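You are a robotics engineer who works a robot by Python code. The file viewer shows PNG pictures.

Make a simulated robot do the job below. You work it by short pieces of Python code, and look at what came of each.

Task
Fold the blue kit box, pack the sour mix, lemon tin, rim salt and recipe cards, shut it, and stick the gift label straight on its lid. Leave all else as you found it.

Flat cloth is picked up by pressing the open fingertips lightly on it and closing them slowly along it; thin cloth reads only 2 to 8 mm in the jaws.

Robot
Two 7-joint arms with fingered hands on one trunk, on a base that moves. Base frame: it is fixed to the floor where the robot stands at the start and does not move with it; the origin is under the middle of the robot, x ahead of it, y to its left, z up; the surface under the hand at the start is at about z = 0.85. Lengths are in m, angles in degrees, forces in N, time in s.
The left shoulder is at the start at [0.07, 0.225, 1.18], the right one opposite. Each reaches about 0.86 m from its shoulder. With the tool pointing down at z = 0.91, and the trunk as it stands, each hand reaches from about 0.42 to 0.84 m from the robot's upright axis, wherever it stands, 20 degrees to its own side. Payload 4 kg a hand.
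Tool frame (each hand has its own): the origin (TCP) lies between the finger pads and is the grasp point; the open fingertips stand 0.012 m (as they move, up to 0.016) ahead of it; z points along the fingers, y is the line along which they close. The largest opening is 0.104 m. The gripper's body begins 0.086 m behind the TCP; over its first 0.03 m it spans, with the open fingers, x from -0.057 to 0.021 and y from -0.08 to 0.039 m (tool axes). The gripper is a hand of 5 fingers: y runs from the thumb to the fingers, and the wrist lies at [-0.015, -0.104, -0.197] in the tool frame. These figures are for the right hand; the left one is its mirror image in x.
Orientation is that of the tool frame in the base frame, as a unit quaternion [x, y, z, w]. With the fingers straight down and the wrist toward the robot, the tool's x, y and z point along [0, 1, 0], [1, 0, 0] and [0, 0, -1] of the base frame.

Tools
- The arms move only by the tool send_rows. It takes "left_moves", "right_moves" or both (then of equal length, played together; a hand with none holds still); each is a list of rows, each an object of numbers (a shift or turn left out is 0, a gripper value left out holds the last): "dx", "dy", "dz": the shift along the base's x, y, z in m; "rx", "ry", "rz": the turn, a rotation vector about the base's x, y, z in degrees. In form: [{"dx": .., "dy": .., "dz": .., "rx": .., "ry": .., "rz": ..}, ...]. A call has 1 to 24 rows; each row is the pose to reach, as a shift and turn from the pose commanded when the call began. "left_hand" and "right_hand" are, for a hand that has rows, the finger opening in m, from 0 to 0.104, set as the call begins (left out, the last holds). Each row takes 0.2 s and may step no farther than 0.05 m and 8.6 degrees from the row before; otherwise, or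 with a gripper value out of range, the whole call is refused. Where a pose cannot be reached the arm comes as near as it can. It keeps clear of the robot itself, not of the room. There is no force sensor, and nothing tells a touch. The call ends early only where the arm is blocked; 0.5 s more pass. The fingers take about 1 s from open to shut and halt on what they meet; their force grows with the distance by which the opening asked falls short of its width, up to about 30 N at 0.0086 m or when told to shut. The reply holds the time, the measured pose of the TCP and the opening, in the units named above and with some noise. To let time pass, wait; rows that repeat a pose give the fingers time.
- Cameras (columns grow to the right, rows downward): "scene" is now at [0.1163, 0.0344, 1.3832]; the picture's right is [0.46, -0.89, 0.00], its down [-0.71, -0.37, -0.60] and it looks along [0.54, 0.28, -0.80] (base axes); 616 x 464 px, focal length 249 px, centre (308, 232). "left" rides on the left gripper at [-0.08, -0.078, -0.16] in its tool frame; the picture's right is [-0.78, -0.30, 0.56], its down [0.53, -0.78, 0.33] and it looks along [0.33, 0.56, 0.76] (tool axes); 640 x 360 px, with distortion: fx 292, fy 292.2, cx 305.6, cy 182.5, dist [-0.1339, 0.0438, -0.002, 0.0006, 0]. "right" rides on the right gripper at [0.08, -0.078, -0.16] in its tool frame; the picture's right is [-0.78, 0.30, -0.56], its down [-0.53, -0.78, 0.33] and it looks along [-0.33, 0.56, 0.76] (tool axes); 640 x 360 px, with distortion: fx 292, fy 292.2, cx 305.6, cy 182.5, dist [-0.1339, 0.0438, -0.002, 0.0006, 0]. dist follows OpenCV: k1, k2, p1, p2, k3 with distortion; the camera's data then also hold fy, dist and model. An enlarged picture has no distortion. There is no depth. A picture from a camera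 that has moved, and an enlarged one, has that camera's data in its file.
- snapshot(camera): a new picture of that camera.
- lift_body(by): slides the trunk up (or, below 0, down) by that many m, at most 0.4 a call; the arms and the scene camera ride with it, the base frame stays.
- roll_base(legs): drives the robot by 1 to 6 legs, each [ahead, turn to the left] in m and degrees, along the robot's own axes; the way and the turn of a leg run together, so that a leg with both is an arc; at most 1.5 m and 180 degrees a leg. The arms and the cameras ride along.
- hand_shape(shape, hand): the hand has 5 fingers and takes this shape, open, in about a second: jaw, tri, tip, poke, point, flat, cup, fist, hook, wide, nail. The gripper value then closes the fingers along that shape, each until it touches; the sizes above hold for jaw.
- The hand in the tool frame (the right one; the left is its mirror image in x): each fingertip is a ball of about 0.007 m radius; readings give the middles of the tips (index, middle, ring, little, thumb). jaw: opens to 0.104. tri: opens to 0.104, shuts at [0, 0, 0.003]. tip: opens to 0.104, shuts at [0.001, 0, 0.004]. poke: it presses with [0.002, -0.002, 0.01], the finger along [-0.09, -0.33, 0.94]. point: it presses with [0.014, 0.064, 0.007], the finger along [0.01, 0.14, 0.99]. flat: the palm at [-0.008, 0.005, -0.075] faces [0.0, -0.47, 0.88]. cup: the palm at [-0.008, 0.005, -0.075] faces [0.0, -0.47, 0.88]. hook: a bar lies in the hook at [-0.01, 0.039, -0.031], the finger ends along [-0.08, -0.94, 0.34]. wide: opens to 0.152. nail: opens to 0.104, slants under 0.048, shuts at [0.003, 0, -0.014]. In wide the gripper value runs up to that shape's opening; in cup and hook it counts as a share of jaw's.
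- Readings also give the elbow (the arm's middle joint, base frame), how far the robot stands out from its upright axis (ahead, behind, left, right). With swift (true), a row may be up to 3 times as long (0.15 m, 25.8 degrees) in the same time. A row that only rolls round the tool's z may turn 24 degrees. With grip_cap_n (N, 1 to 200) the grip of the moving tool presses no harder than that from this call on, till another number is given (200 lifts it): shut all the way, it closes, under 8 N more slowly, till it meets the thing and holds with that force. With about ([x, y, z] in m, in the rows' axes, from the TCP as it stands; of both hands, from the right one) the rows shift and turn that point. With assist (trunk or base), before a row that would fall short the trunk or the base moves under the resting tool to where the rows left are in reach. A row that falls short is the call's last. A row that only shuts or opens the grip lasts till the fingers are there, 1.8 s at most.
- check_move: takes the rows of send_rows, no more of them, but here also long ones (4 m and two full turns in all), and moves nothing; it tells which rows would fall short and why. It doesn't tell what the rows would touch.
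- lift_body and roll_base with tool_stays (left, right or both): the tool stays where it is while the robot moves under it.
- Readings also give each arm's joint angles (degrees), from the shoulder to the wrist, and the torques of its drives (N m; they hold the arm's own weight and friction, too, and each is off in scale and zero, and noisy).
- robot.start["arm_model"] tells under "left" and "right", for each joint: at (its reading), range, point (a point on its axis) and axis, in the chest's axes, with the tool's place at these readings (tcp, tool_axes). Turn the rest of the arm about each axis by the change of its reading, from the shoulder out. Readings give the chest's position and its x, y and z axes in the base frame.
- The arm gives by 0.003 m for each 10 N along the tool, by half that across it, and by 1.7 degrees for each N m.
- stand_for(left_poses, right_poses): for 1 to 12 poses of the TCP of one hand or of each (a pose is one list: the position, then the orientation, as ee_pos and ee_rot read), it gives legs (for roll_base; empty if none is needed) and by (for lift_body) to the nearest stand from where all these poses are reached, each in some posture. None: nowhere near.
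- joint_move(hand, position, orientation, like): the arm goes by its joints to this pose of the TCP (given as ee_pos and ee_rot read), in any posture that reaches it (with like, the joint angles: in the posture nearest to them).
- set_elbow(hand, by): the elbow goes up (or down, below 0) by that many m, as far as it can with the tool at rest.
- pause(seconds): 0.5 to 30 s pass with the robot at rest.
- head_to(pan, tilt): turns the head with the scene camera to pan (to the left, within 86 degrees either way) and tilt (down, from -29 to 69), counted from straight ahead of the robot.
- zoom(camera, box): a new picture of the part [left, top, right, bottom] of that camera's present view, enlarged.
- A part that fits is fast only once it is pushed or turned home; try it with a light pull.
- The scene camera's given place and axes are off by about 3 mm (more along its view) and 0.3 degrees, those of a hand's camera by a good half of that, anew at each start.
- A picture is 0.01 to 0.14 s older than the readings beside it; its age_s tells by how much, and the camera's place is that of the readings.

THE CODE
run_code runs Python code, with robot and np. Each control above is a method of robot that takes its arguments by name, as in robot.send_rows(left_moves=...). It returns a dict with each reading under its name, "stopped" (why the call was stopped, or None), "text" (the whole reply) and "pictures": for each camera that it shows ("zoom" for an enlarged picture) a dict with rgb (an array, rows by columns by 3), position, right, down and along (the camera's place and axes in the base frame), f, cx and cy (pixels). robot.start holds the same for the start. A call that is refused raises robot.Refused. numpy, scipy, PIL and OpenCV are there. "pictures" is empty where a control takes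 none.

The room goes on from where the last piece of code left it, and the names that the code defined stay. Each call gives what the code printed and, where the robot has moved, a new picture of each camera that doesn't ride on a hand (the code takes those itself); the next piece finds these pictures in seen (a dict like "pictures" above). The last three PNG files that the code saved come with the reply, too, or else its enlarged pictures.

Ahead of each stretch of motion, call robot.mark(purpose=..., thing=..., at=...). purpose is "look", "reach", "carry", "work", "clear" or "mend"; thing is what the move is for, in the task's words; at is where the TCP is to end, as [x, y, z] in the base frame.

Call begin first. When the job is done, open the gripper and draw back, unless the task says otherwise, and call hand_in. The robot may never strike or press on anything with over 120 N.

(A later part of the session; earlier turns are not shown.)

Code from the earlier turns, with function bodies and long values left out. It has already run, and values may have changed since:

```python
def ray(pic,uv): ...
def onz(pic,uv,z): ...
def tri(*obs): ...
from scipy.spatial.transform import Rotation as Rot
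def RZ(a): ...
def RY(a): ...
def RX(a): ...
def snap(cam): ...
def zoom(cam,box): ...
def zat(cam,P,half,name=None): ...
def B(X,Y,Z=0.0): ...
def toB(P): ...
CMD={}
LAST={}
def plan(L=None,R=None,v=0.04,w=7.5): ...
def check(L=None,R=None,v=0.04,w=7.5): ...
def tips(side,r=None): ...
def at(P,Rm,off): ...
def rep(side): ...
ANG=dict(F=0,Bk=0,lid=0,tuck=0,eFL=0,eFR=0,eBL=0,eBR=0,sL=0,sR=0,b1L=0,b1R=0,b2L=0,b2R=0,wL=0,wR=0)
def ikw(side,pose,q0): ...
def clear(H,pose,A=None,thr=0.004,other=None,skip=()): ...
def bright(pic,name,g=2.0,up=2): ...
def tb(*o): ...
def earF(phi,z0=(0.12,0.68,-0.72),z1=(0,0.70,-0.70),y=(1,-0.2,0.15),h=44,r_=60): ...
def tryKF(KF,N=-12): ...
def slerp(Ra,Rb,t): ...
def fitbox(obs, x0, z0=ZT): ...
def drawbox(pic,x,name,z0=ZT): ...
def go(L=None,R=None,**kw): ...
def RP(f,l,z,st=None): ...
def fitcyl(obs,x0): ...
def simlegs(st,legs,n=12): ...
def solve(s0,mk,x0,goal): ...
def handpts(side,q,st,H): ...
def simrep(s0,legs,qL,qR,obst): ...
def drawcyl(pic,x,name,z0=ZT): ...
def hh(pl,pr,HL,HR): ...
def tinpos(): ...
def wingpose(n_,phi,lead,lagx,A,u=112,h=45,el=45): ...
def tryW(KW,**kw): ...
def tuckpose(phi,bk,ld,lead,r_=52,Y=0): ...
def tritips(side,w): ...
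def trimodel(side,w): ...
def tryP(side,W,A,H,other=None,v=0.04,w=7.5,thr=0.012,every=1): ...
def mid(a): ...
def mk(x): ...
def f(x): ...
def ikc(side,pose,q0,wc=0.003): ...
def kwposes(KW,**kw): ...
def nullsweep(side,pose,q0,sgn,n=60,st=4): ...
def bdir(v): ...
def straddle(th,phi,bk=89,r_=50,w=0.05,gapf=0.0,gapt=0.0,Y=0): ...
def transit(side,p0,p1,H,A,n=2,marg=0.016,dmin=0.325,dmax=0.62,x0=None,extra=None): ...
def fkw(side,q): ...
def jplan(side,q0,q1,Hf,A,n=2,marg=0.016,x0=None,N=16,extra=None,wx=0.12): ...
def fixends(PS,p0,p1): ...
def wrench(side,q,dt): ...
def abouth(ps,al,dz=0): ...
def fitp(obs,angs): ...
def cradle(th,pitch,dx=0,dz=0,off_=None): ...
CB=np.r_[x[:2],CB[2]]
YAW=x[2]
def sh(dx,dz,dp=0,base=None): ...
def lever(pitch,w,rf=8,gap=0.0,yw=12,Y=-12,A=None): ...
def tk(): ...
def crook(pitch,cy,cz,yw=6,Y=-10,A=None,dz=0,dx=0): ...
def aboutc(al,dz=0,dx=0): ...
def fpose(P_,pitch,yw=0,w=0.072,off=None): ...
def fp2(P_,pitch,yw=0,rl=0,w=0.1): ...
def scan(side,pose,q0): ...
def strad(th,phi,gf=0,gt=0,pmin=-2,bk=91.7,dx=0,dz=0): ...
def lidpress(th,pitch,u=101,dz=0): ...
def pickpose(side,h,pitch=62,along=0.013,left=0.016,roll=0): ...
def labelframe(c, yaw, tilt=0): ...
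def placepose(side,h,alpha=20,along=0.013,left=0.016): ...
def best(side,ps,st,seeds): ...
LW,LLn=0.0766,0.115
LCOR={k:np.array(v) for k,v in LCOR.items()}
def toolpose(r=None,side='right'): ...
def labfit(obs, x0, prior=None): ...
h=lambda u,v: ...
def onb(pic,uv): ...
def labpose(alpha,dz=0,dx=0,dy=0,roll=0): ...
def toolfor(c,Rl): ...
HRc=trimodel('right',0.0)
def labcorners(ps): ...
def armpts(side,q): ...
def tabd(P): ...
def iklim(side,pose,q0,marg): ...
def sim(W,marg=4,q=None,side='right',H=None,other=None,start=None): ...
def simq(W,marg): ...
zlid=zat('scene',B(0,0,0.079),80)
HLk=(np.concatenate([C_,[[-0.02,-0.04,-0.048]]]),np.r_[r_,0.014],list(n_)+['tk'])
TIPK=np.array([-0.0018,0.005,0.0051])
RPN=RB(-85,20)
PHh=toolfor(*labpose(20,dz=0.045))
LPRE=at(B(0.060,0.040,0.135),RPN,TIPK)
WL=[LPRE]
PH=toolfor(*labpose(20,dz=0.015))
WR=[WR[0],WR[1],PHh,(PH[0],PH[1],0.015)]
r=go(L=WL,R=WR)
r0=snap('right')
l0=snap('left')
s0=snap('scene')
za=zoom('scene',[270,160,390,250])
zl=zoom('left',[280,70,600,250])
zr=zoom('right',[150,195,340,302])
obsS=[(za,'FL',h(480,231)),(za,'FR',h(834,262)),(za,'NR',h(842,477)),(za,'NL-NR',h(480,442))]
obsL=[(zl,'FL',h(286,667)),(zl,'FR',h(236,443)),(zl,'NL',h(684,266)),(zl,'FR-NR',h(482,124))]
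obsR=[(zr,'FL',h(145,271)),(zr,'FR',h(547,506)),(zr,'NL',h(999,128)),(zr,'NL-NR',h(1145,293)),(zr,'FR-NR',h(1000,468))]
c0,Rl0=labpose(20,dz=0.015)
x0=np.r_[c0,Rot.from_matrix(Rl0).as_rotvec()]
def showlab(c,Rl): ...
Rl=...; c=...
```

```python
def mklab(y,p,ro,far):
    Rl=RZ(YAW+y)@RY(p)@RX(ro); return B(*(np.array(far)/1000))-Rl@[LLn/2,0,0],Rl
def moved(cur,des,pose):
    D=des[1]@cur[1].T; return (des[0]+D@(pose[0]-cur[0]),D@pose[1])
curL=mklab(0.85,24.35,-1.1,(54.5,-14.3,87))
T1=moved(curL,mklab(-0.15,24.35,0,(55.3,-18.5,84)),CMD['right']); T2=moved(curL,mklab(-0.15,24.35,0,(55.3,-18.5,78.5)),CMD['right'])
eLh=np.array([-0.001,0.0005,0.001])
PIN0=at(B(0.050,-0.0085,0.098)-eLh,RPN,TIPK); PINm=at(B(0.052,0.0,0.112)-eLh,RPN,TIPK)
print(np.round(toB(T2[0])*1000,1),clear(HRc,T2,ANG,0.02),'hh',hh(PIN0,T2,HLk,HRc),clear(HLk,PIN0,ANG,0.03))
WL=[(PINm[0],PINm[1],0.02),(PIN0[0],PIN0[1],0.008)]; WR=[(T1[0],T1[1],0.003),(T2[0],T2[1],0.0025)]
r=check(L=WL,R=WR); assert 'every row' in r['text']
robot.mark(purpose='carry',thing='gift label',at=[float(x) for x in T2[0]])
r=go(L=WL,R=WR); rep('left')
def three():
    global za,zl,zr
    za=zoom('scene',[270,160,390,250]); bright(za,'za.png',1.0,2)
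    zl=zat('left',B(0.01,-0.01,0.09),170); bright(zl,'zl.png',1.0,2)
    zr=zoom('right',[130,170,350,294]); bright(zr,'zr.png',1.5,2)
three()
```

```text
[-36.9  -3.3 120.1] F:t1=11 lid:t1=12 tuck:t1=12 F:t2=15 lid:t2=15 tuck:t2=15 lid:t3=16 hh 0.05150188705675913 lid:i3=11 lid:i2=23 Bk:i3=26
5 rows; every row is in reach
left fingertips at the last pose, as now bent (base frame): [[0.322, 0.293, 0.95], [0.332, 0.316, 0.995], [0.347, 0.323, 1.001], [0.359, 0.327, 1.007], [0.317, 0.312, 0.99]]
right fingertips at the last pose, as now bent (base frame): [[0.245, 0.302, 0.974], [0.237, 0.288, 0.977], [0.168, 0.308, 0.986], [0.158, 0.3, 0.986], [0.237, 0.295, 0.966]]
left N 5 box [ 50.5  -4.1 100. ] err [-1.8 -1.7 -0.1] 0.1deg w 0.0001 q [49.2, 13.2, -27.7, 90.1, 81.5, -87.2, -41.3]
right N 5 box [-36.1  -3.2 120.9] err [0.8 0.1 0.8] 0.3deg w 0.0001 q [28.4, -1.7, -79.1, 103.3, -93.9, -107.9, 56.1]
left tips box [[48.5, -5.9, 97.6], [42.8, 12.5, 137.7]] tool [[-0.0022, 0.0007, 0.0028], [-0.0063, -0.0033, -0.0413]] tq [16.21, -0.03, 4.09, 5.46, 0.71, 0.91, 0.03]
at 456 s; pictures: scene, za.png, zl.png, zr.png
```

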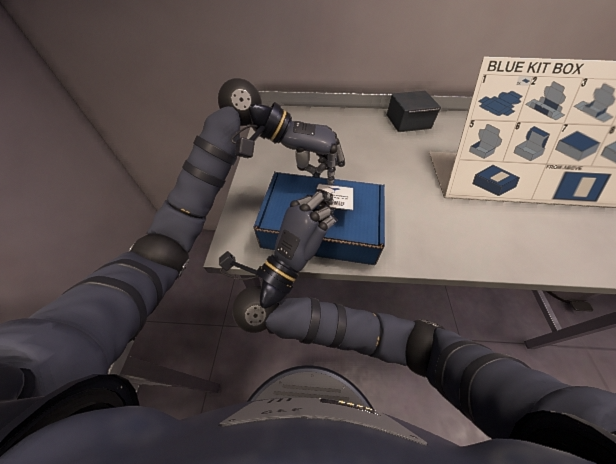

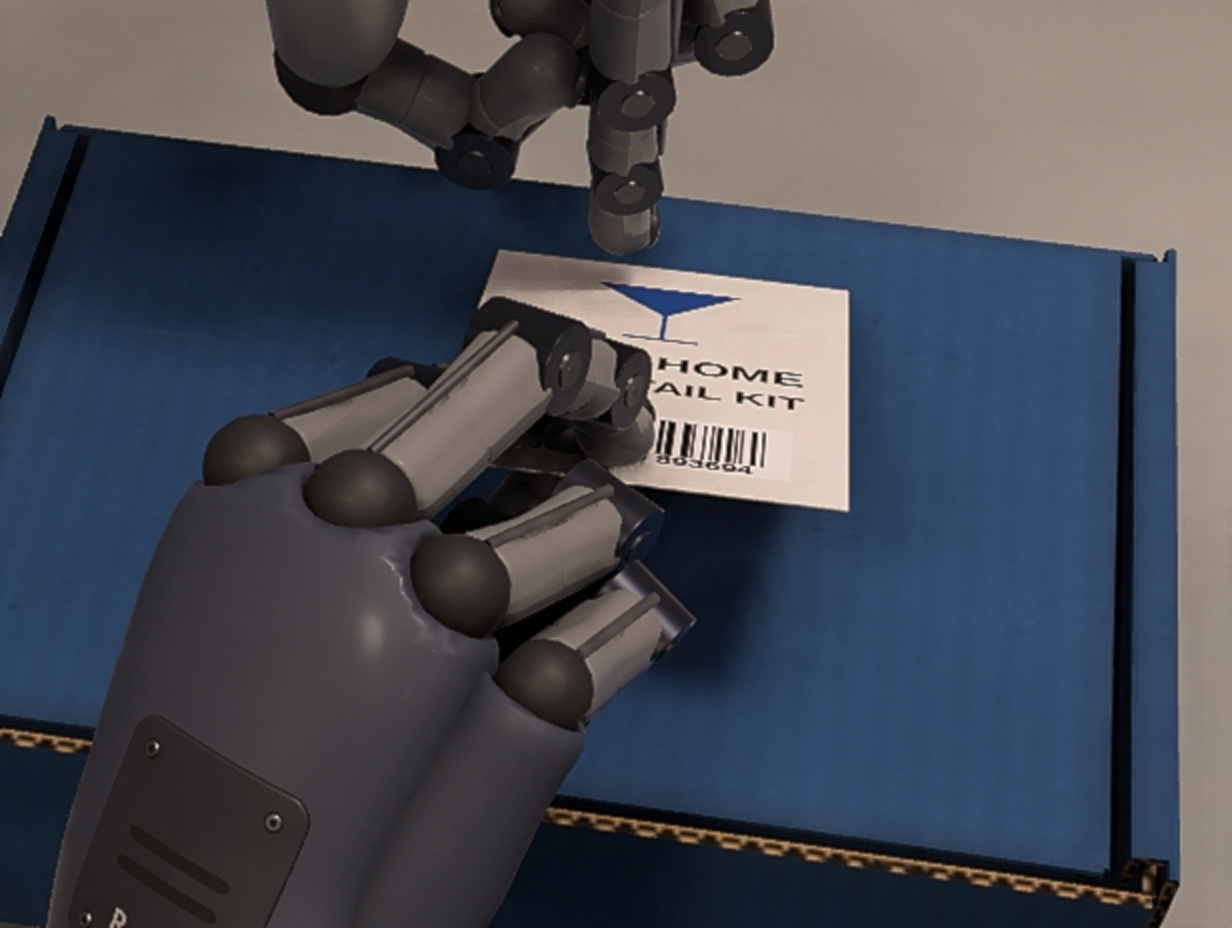

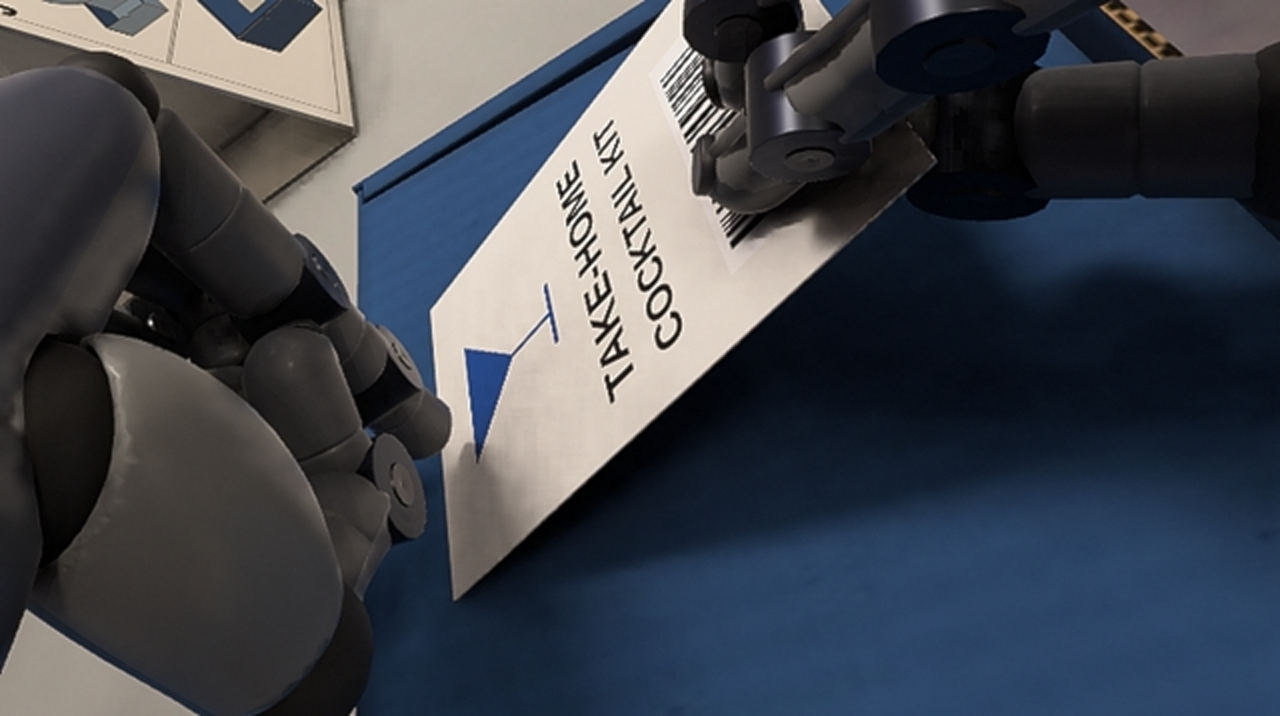

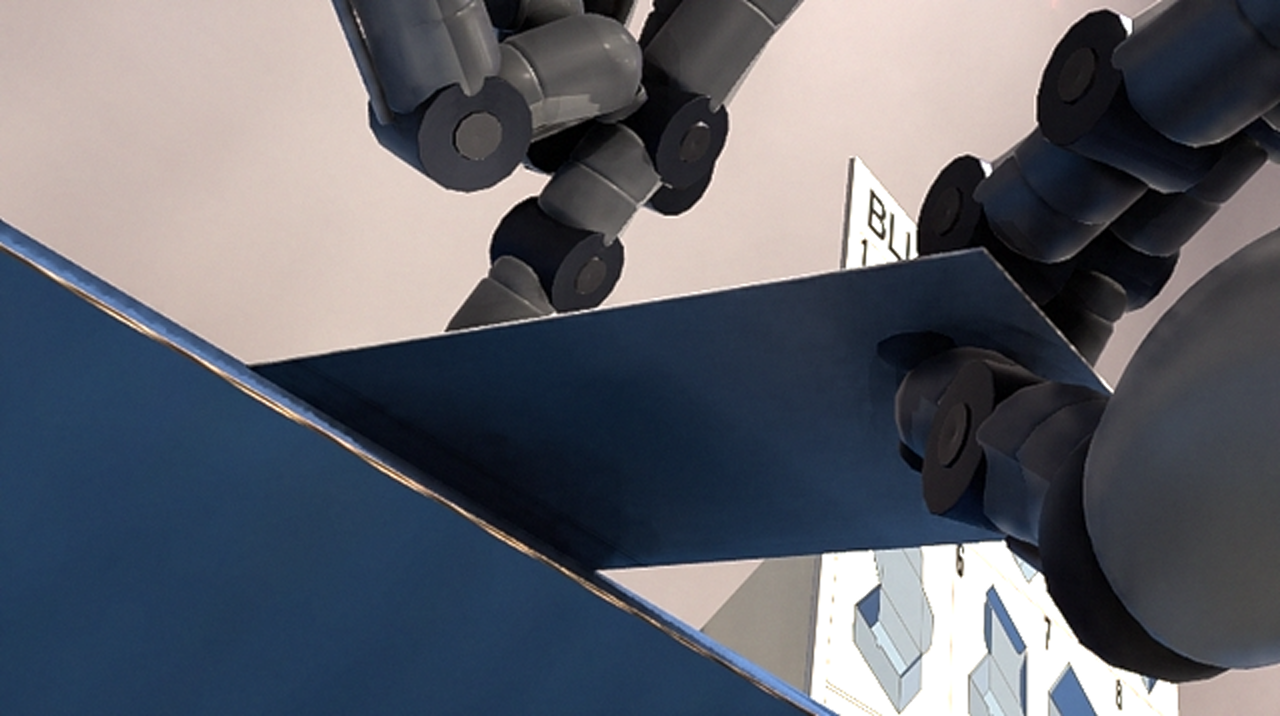

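```python
obsS=[(za,'FL',h(499,250)),(za,'FR',h(849,290)),(za,'NR',h(849,512)),(za,'NL-NR',h(495,467))]
obsL=[(zl,'FL',h(454,600)),(zl,'FR',h(430,312)),(zl,'NL',h(936,158)),(zl,'FR-NR',h(668,2))]
for nm,ob in dict(S=obsS,L=obsL,SL=obsS+obsL).items():
    c,Rl,s=labfit(ob,x0); print(nm,'rms %.2f'%np.sqrt((s.fun**2).mean())); showlab(c,Rl)
def onlid(pic,uvs,z=0.079): return np.array([toB(onz(pic,h(*uv),CB[2]+z))*1000 for uv in uvs])[:,:2]
def ang(a,b): d=a-b; return round(float(np.degrees(np.arctan2(-d[0],d[1]))),2)
a=onlid(za,[(499,250),(849,290),(91,136),(1121,255)]); print('scene',a.round(1).tolist(),'label',ang(a[0],a[1]),'lid',ang(a[2],a[3]))
a=onlid(zl,[(454,600),(430,312),(358,710),(358,210)]); print('left',a.round(1).tolist(),'label',ang(a[0],a[1]),'lid',ang(a[2],a[3]))
X,e=tri((za,h(623,222)),(zl,h(420,425))); print('tip',np.round(toB(X)*1000,1),e)
```

```text
S rms 0.05
  ypr [-0.13 23.89 -0.15] {'FL': [59.7, 19.8, 76.7], 'FR': [59.6, -56.8, 76.9], 'NL': [-45.5, 20.0, 123.2], 'NR': [-45.6, -56.6, 123.4]}
L rms 0.11
  ypr [ 0.16 24.   -0.23] {'FL': [56.9, 17.5, 76.4], 'FR': [57.3, -59.1, 76.7], 'NL': [-48.1, 17.2, 123.2], 'NR': [-47.8, -59.4, 123.4]}
SL rms 0.43
  ypr [-0.34 24.34 -0.13] {'FL': [56.6, 19.6, 78.9], 'FR': [56.2, -57.0, 79.0], 'NL': [-48.2, 20.2, 126.3], 'NR': [-48.6, -56.4, 126.4]}
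scene [[57.1, 19.5], [57.4, -56.7], [78.4, 116.0], [78.1, -114.5]] label 0.22 lid -0.09
left [[55.3, 19.0], [55.6, -56.1], [78.2, 32.6], [78.0, -112.2]] label 0.25 lid -0.1
tip [48.5 -7.  97.9] [0.0009, 0.0009]
at 456 s; pictures: none, as the robot has not moved
```

```python
tq0=np.array(LAST['r']['left_joint torques'])
PIN1=(CMD['left'][0]+RZ(YAW)@[0.002,-0.0015,-0.0065],RPN); PIN2=(CMD['left'][0]+RZ(YAW)@[0.002,-0.0015,-0.0125],RPN)
WL=[(PIN1[0],RPN,0.007),(PIN2[0],RPN,0.003)]
r=check(L=WL); assert 'every row' in r['text']
robot.mark(purpose='work',thing='gift label',at=[float(x) for x in PIN2[0]])
r=go(L=WL); rep('left'); print(np.round(np.array(r['left_joint torques'])-tq0,2)); three()
```

```text
3 rows; every row is in reach
left fingertips at the last pose, as now bent (base frame): [[0.324, 0.292, 0.938], [0.334, 0.314, 0.983], [0.349, 0.322, 0.989], [0.361, 0.326, 0.994], [0.319, 0.31, 0.977]]
left N 3 box [53.4 -3.9 90.7] err [-0.8  0.1  3.1] 0.3deg w 0.0001 q [48.4, 13.1, -27.9, 89.3, 81.2, -86.5, -42.8]
left tips box [[51.4, -5.7, 88.3], [45.7, 12.9, 128.3]] tool [[-0.0022, 0.0007, 0.0028], [-0.0063, -0.0033, -0.0413]] tq [13.84, 0.28, 2.96, 4.17, 0.29, 0.12, -0.11]
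[-2.37  0.31 -1.13 -1.29 -0.42 -0.79 -0.14]
at 457 s; pictures: scene, za.png, zl.png, zr.png
```

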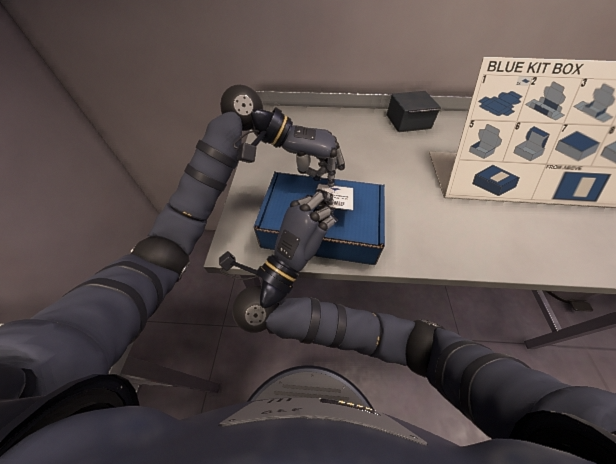

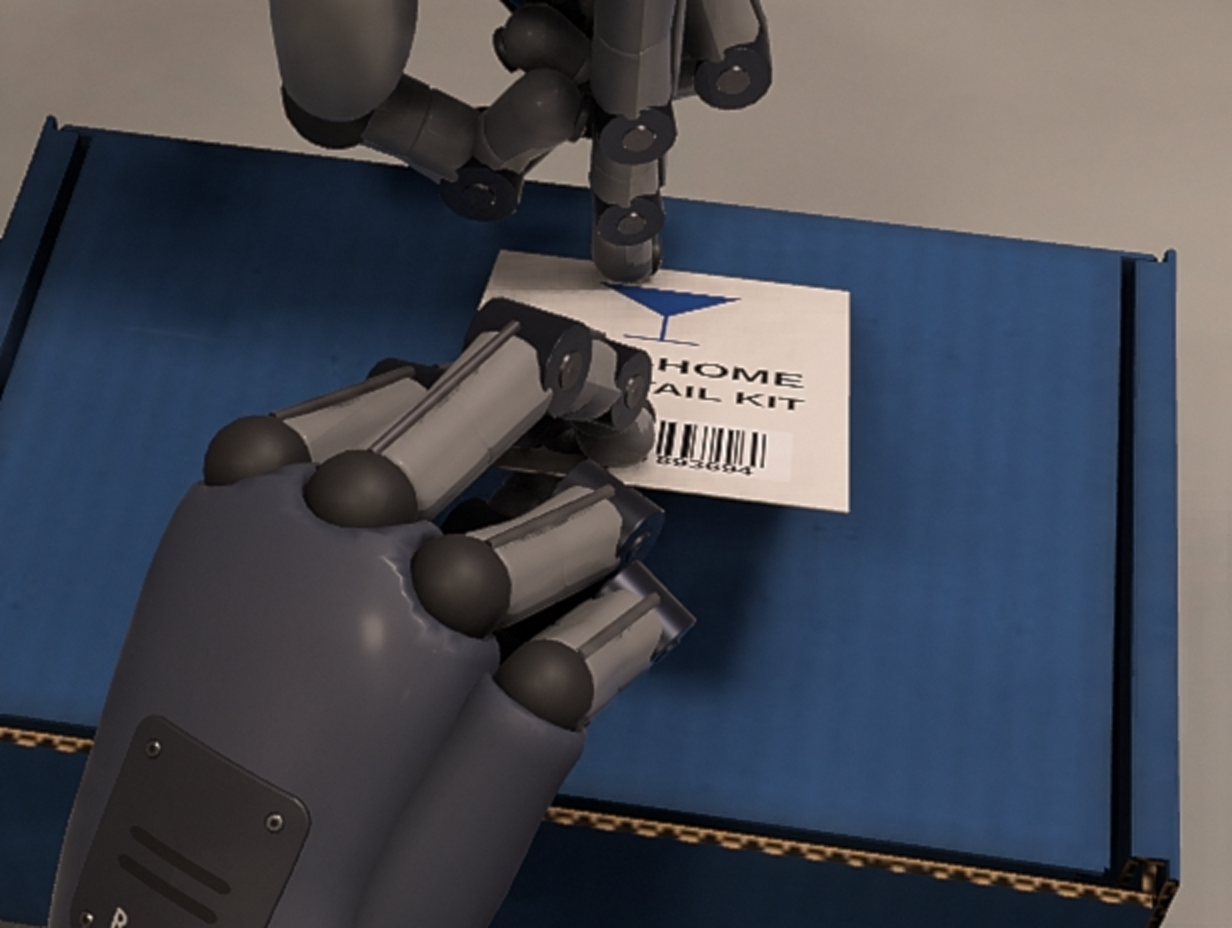

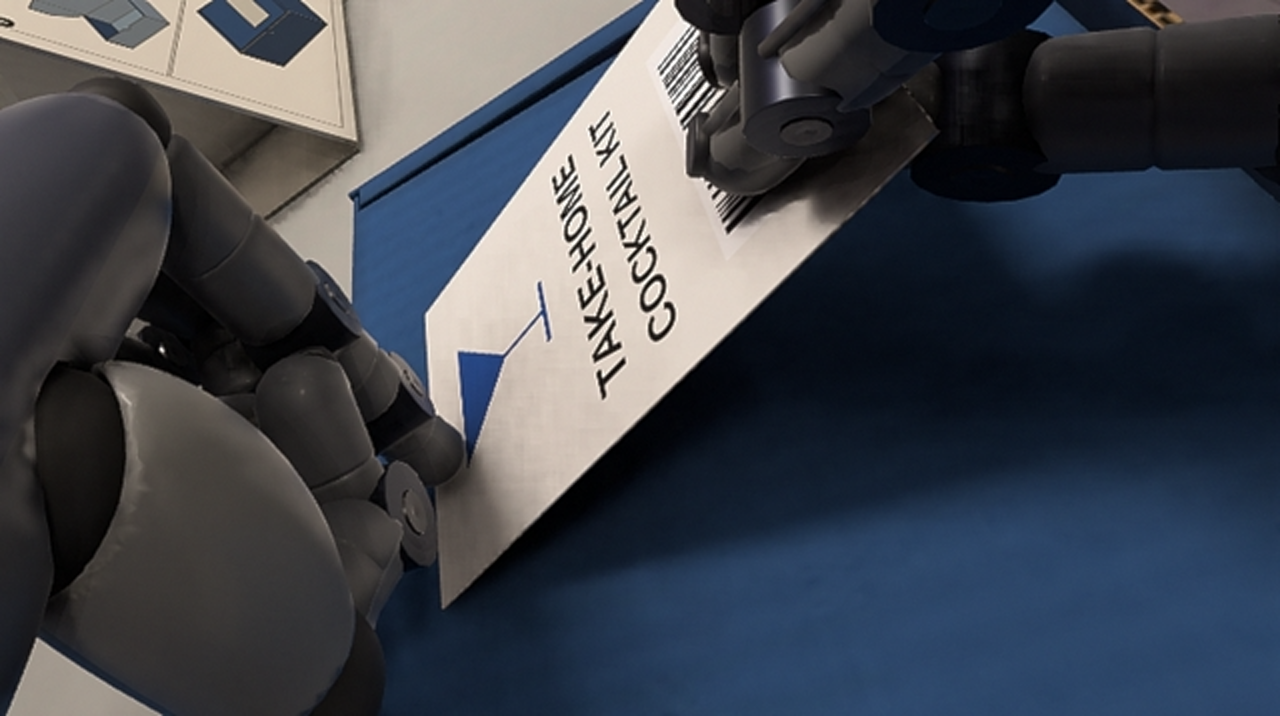

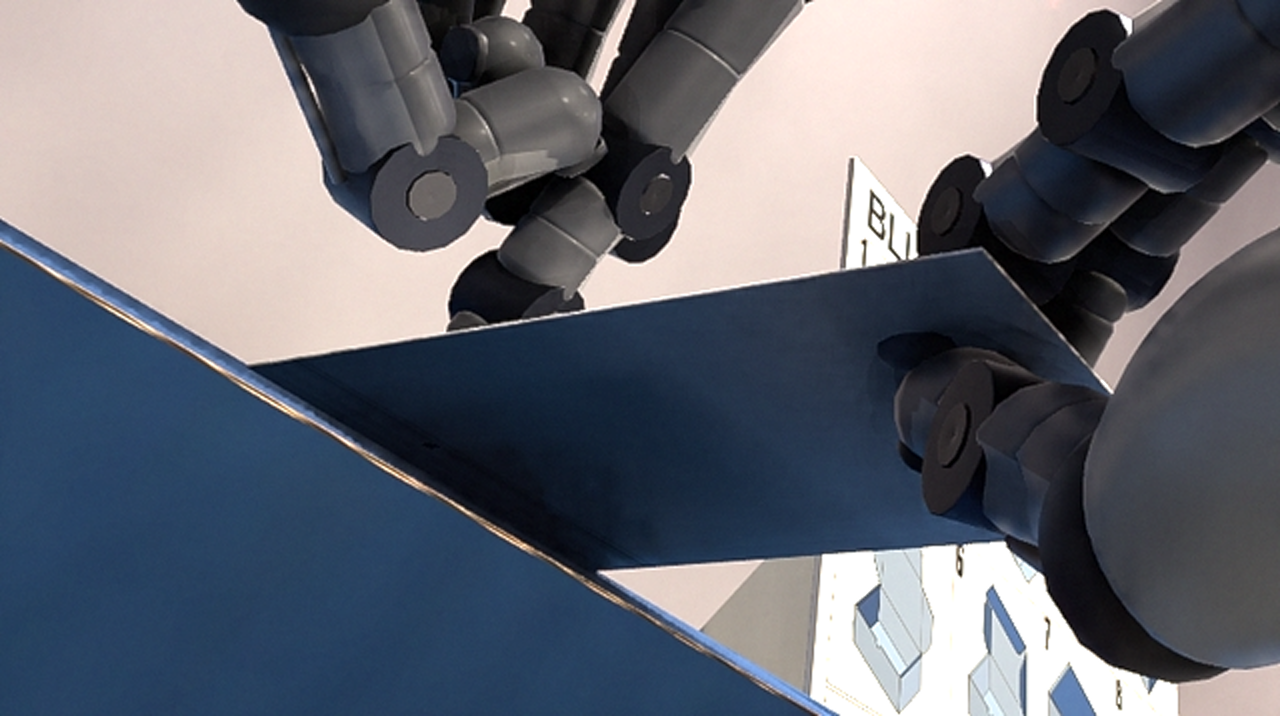

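```python
p0,Rr=CMD['right']; W1=(p0+RZ(YAW)@[-0.022,0,-0.002],Rr,0.006); W2=(p0+RZ(YAW)@[-0.040,0,-0.003],Rr,0.006)
HRo=trimodel('right',0.010)
for w_ in (CMD['right'],W1,W2): print(clear(HRo,w_[:2],ANG,0.015))
WL=[(CMD['left'][0]+[0,0,-0.002],RPN)]; WR=[W1,W2]
r=check(L=WL,R=WR); assert 'every row' in r['text']
robot.mark(purpose='clear',thing='gift label',at=[float(x) for x in W2[0]])
r=go(R=[CMD['right']],rh=0.010); print(r['right_fingertips'])
three()
```

```text
F:t1=9 lid:t1=10 tuck:t1=10 lid:t3=12 lid:t2=12 tuck:t2=12 F:t2=13
F:t2=10 lid:t3=10 lid:t2=10 tuck:t3=10 tuck:t2=10 F:t3=11
F:t3=13 F:t2=13 lid:t3=15 tuck:t3=15
7 rows; every row is in reach
left fingertips at the last pose, as now bent (base frame): [[0.324, 0.292, 0.936], [0.334, 0.314, 0.981], [0.349, 0.322, 0.987], [0.361, 0.326, 0.992], [0.319, 0.31, 0.975]]
right fingertips at the last pose, as now bent (base frame): [[0.205, 0.302, 0.971], [0.197, 0.289, 0.974], [0.128, 0.309, 0.983], [0.118, 0.301, 0.983], [0.197, 0.297, 0.963]]
right N 1 box [-36.3  -3.2 120.9] err [0.6 0.1 0.8] 0.3deg w 0.0102 q [28.4, -1.6, -79.1, 103.3, -93.9, -107.9, 56.1]
[[0.0096, 0.0071, 0.0028], [-0.0079, 0.009, 0.0027], [-0.0243, -0.0039, -0.0667], [-0.0367, -0.0063, -0.0711], [-0.0002, -0.0123, 0.0023]]
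at 458 s; pictures: scene, za.png, zl.png, zr.png
```

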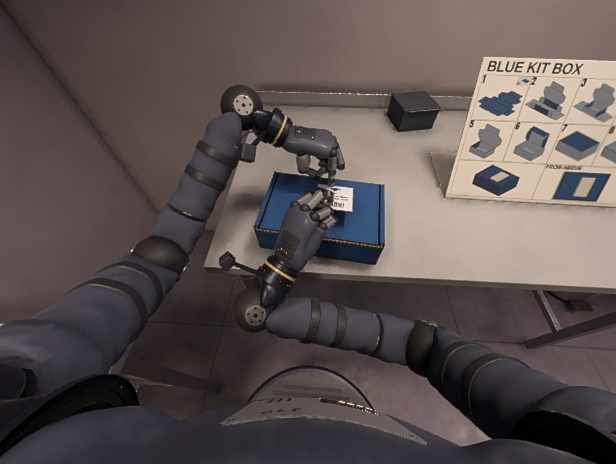

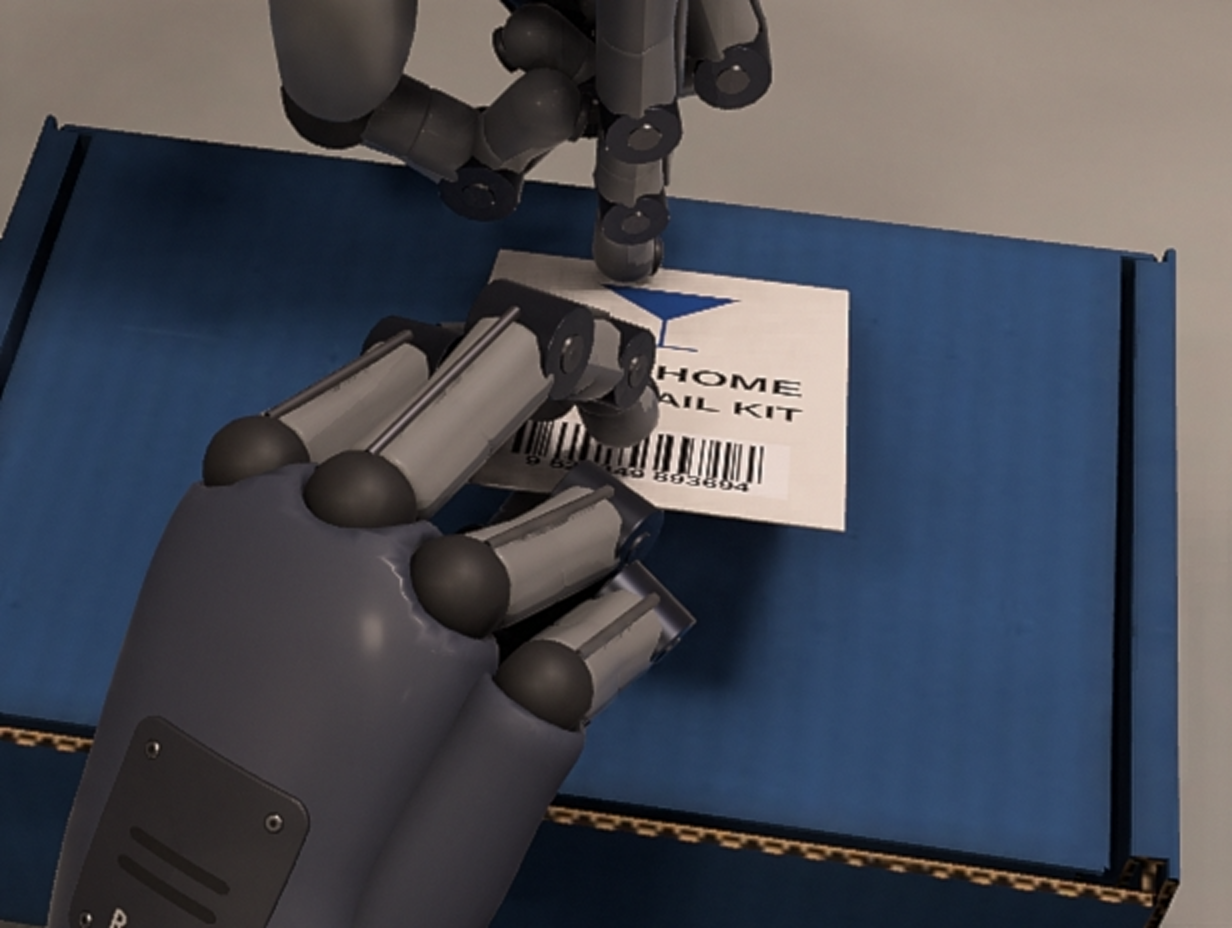

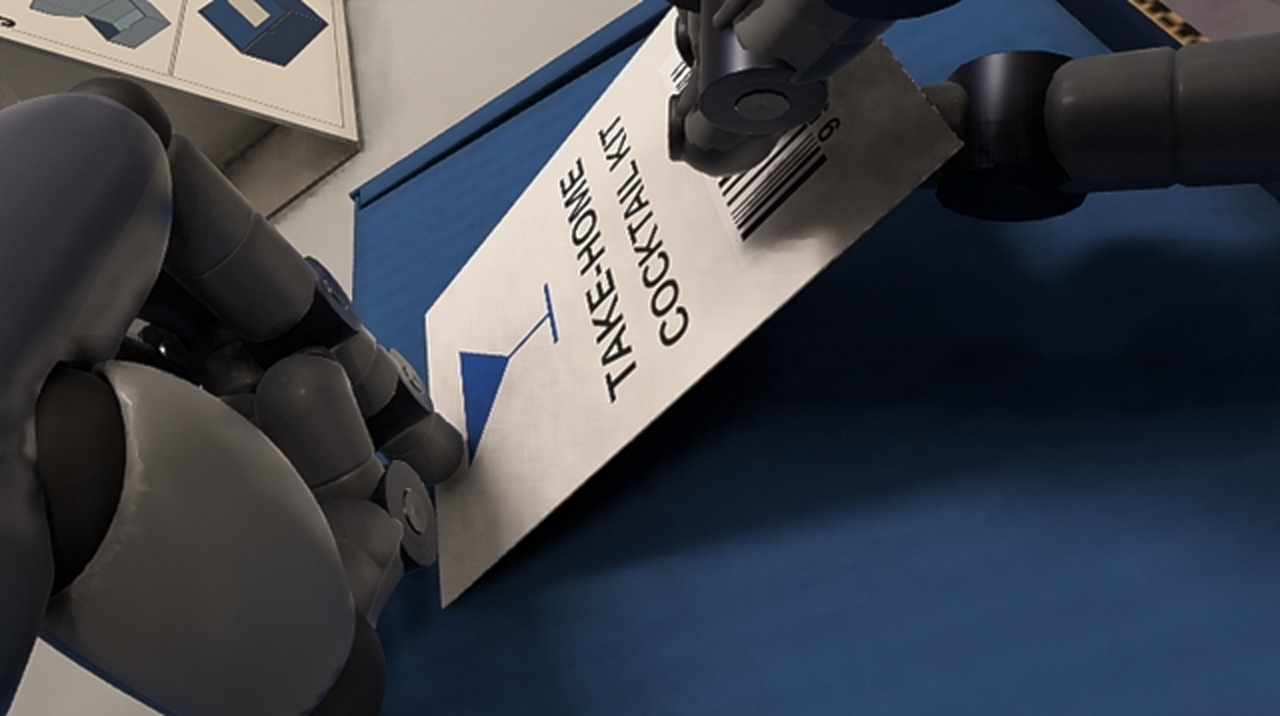

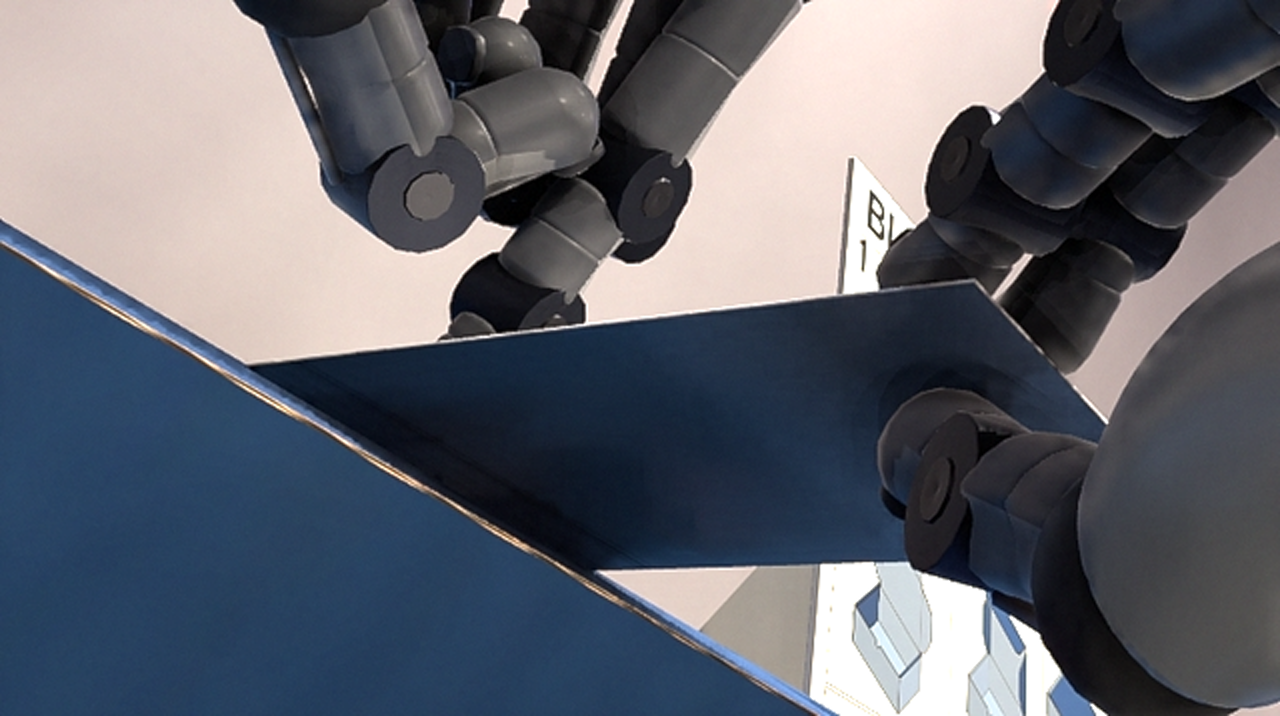

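```python
r=check(L=WL,R=WR); assert 'every row' in r['text']
r=go(L=WL,R=WR); rep('left'); rep('right'); print(np.round(np.array(r['left_joint torques'])-tq0,2)); three()
```

```text
7 rows; every row is in reach
left fingertips at the last pose, as now bent (base frame): [[0.324, 0.292, 0.936], [0.334, 0.314, 0.981], [0.349, 0.322, 0.987], [0.361, 0.326, 0.992], [0.319, 0.31, 0.975]]
right fingertips at the last pose, as now bent (base frame): [[0.205, 0.304, 0.975], [0.198, 0.289, 0.979], [0.128, 0.309, 0.983], [0.118, 0.301, 0.983], [0.196, 0.297, 0.957]]
left N 7 box [52.7 -4.1 87.6] err [-1.5 -0.1  2. ] 0.4deg w 0.0001 q [48.1, 13.2, -28.0, 89.3, 81.1, -86.3, -43.0]
right N 7 box [-76.6  -4.1 116.9] err [ 0.3 -0.8 -0.2] 0.3deg w 0.0073 q [25.7, -2.2, -83.4, 105.9, -98.8, -110.9, 52.9]
left tips box [[51.1, -5.1, 84.3], [45.0, 12.7, 125.2]] tool [[-0.0017, -0.0003, 0.0034], [-0.0063, -0.0033, -0.0413]] tq [14.65, 0.16, 3.31, 4.88, 0.45, 0.41, -0.04]
right tips box [[-66.6, 0.9, 126.4], [-77.6, -6.5, 105.3]] tool [[0.0085, 0.0113, 0.0039], [-0.0018, -0.0114, 0.003]] tq [7.59, -5.75, 3.4, 4.87, -0.9, 0.43, 0.01]
[-1.56  0.19 -0.78 -0.58 -0.26 -0.5  -0.07]
at 460 s; pictures: scene, za.png, zl.png, zr.png
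```

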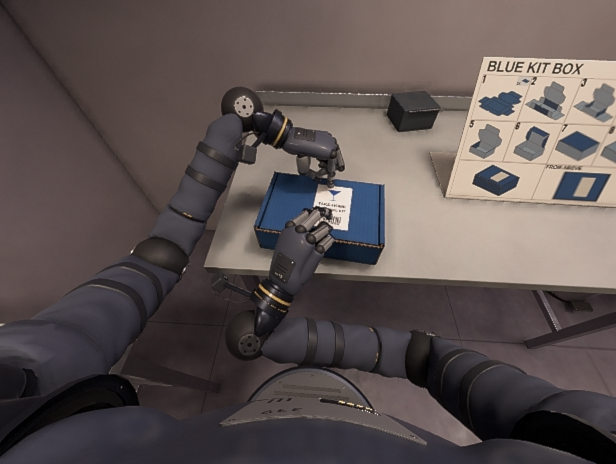

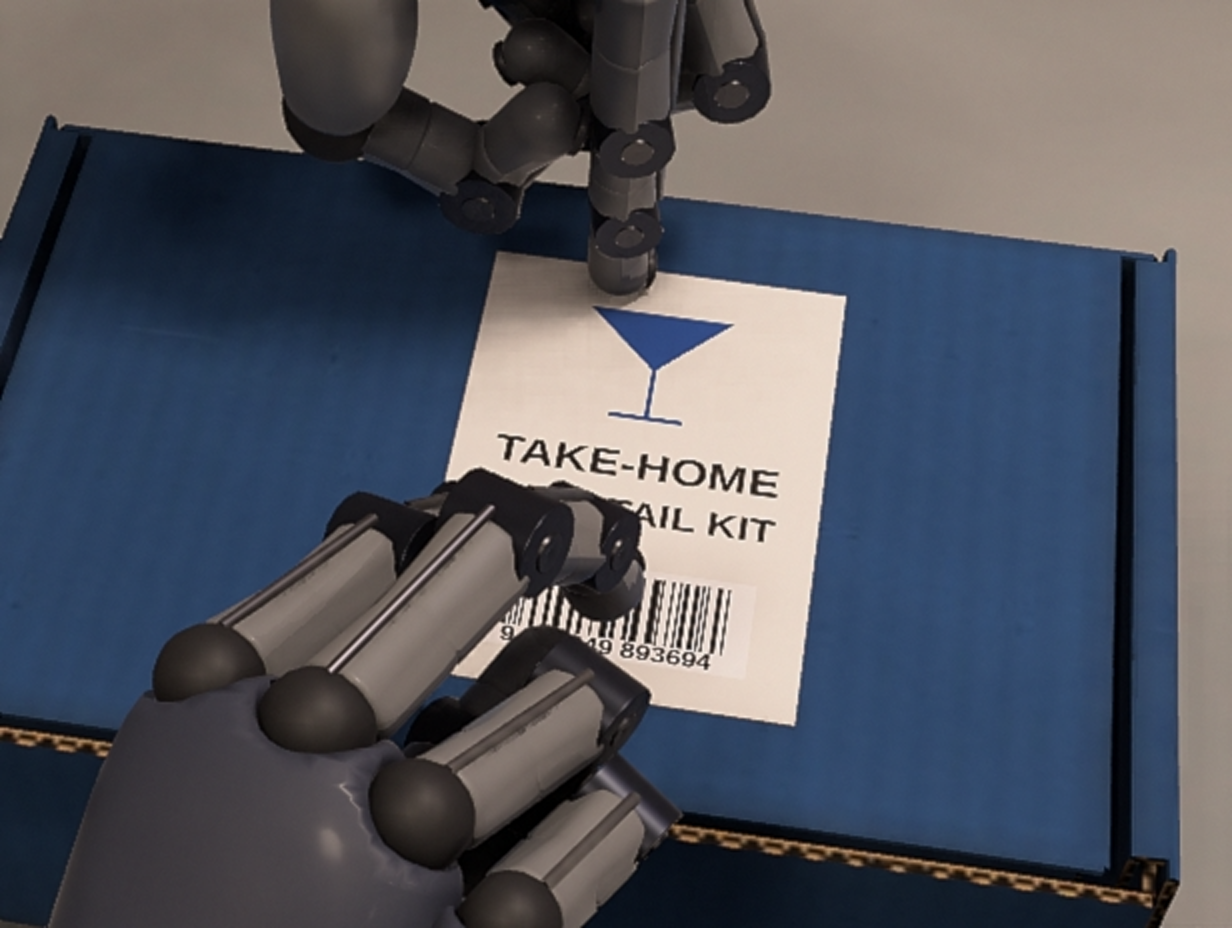

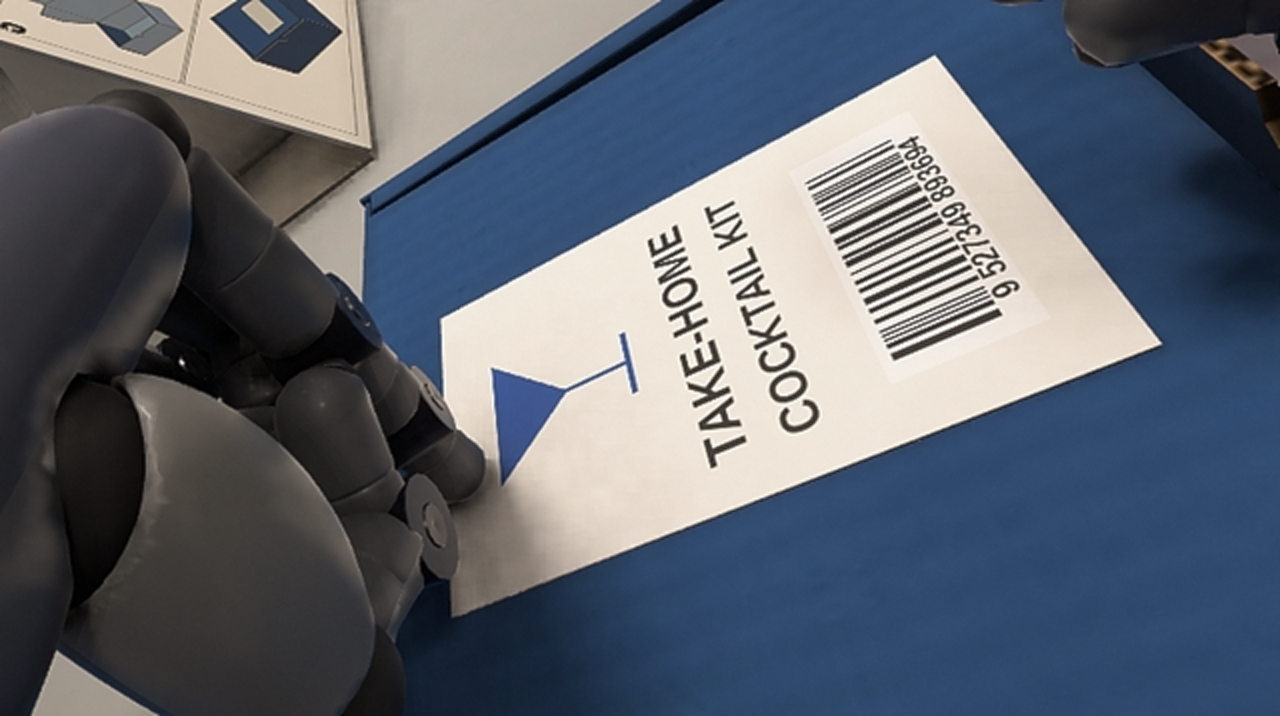

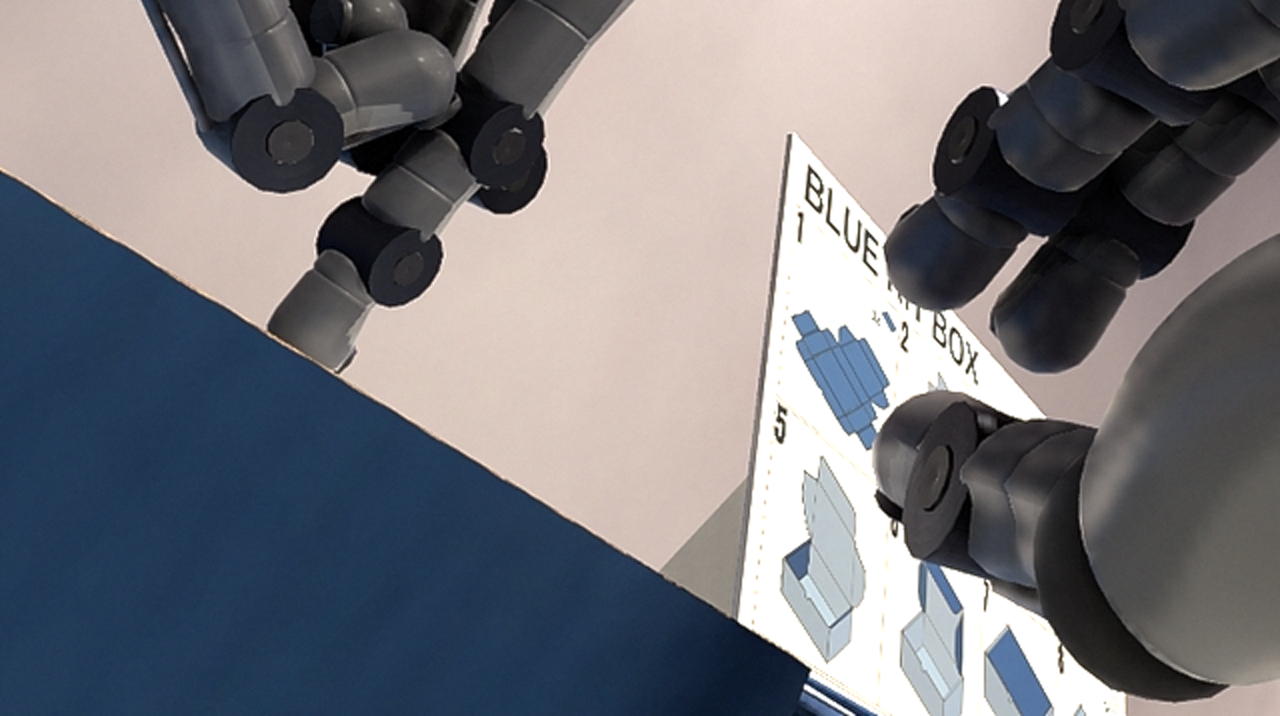

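```python
a=onlid(za,[(497,252),(846,296),(795,726),(455,676),(91,136),(1121,255)]); print('scene',a.round(1).tolist(),'far',ang(a[0],a[1]),'near',ang(a[3],a[2]),'right side',np.degrees(np.arctan2(*(a[1]-a[2])[::-1])).round(2),'lid',ang(a[4],a[5]))
a=onlid(zl,[(452,617),(442,319),(934,55),(1162,344)]); print('left',a.round(1).tolist(),'far',ang(a[0],a[1]),'near',ang(a[3],a[2]),np.degrees(np.arctan2(*(a[1]-a[2])[::-1])).round(2),np.degrees(np.arctan2(*(a[0]-a[3])[::-1])).round(2))
for u1,u2 in [((497,252),(452,617)),((846,296),(442,319)),((795,726),(934,55))]:
    X,e=tri((za,h(*u1)),(zl,h(*u2))); print(np.round(toB(X)*1000,1),e)
```

```text
scene [[56.5, 19.9], [55.6, -56.1], [-61.1, -53.8], [-60.0, 11.3], [78.5, 116.1], [78.2, -114.5]] far -0.71 near -0.94 right side -1.13 lid -0.08
left [[54.9, 19.3], [53.4, -56.2], [-59.0, -50.5], [-57.8, 23.6]] far -1.14 near -0.95 -2.9 -2.23
[54.5 19.8 80.3] [0.0005, 0.0005]
[ 53.7 -55.9  79.9] [0.0007, 0.0007]
[-59.3 -53.9  76.4] [0.0002, 0.0002]
at 460 s; pictures: none, as the robot has not moved
```

```python
TIPK=np.array([-0.002,0.0004,0.003])
def tp(X,Y,Z,st=None): 
    p,Rm=at(B(X/1000,Y/1000,Z/1000),RPN,TIPK); return (p,Rm) if st is None else (p,Rm,st)
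print(np.round(toB(CMD['left'][0]+RPN@TIPK)*1000,1))
p0,Rr=CMD['right']
RO1=(p0+RZ(YAW)@[-0.005,-0.03,0.03],RZ(5)@Rr); RO2=(B(-0.07,-0.20,0.19),RZ(28)@Rr)
WR=[RO1,RO2]
WL=[tp(52,-5.5,96,0.013),tp(20,-12,100,0.02),tp(-2,-17.5,94,0.012),tp(-2,-17.5,79.5,0.005)]
HRo=trimodel('right',0.03)
Pq=plan(WL,WR,0.04,7.5); ql=LAST['r']['left_joint angles']
for i,(pl_,pr_) in enumerate(zip(Pq['left'],Pq['right'])):
    ql,e=ikw('left',pl_,ql); print(i,np.round(toB(pl_[0])*1000),'hh %.3f'%hh(pl_,pr_,HLk,HRo),clear(HRo,pr_,ANG,0.03))
sim(WR,4,H=HRo)
for X,Y in [(-2,-17.5),(-45,8),(-46,-42),(41,-44),(42,7)]:
    ps=tp(X,Y,84); ql,e=ikw('left',ps,ql); J=armpts('left',ql); print(X,Y,np.round(ql),J[3].round(2),'hh %.3f'%hh(ps,RO2,HLk,HRo),clear(HLk,ps,ANG,0.03))
r=check(L=WL,R=WR)
```

```text
[52.4 -5.5 82.9]
0 [54. -4. 98.] hh 0.095 F:t3=25 F:t2=25 lid:t3=26 tuck:t3=26 lid:t2=29 tuck:t2=29
1 [ 37.  -7. 101.] hh 0.083 
2 [ 20. -11. 102.] hh 0.076 
3 [  9. -14.  99.] hh 0.082 
4 [ -0. -16.  96.] hh 0.096 
5 [ -0. -16.  92.] hh 0.121 
6 [ -0. -16.  87.] hh 0.145 
7 [ -0. -16.  82.] hh 0.171 
0 [-81. -28. 142.] [  27    3  -84  117  -97 -108   49] 0.0 elb [0.03 0.06 0.83] fa-tab 0.143 fa-box 0.169 labZ 0.959 F:t3=31 F:t2=31 lid:t3=32 tuck:t3=32 lid:t2=35 tuck:t2=35
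1 [-80. -61. 154.] [  27   11  -84  127  -94 -105   49] 0.0 elb [0.03 0.02 0.83] fa-tab 0.143 fa-box 0.175 labZ 0.971 
2 [-77. -96. 163.] [  28   20  -84  136  -90 -103   52] 0.0 elb [ 0.04 -0.04  0.85] fa-tab 0.146 fa-box 0.186 labZ 0.980 
3 [ -75. -131.  172.] [  1  21 -60 140 -97 -73  60] 1.5 elb [-0.1  -0.05  0.81] fa-tab 0.203 fa-box 0.198 labZ 0.989 
4 [ -72. -165.  181.] [ -21   13  -37  140 -110  -45   80] 3.9 elb [-0.21 -0.02  0.82] fa-tab 0.183 fa-box 0.182 labZ 0.998 
5 [ -70. -200.  190.] [ -32   -1  -12  140 -150  -21  134] 5.6 elb [-0.28  0.05  0.83] fa-tab 0.166 fa-box 0.180 labZ 1.007 
-2 -17.5 [ 43.  15. -29. 102.  79. -86. -35.] [0.07 0.59 0.9 ] hh 0.170 lid:i3=-3 lid:i2=10 lid:tk=25 lid:m2=26 lid:m3=26
-45 8 [ 37.  20. -25. 113.  82. -87. -32.] [0.04 0.62 0.89] hh 0.183 lid:i3=-3 lid:i2=10 lid:tk=25 lid:m2=26 lid:m3=26 tuck:tk=27 tuck:i3=28 tuck:i2=29
-46 -42 [ 39.  15. -31. 112.  76. -85. -28.] [0.06 0.58 0.89] hh 0.135 lid:i3=-3 lid:i2=10 lid:tk=25 lid:m2=26 lid:m3=26 tuck:i3=27 tuck:tk=27 tuck:i2=28
41 -44 [ 48.  10. -31.  91.  78. -84. -40.] [0.1  0.56 0.92] hh 0.165 lid:i3=-2 lid:i2=10 lid:tk=25 lid:m2=26 lid:m3=26
42 7 [ 47.  15. -27.  91.  82. -87. -43.] [0.09 0.59 0.92] hh 0.208 lid:i3=-2 lid:i2=10 lid:tk=25 lid:m2=26 lid:m3=26 Bk:i3=29
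8 rows; right hand would fall short: row 5, 6, 7, 8 (row 5: the arm would meet the robot's body; short by 0.007 m and 1.0 degrees; the last pose is in reach with the trunk moved by 0.1 m; with assist the robot looks for a place from which the rows are in reach)
left fingertips at the last pose, as now bent (base frame): [[0.269, 0.282, 0.932], [0.279, 0.304, 0.977], [0.295, 0.311, 0.983], [0.306, 0.315, 0.989], [0.264, 0.3, 0.972]]
right fingertips at the last pose, as now bent (base frame): [[0.206, 0.11, 1.052], [0.206, 0.092, 1.053], [0.142, 0.078, 1.05], [0.133, 0.066, 1.051], [0.199, 0.099, 1.03]
at 460 s; pictures: scene
```

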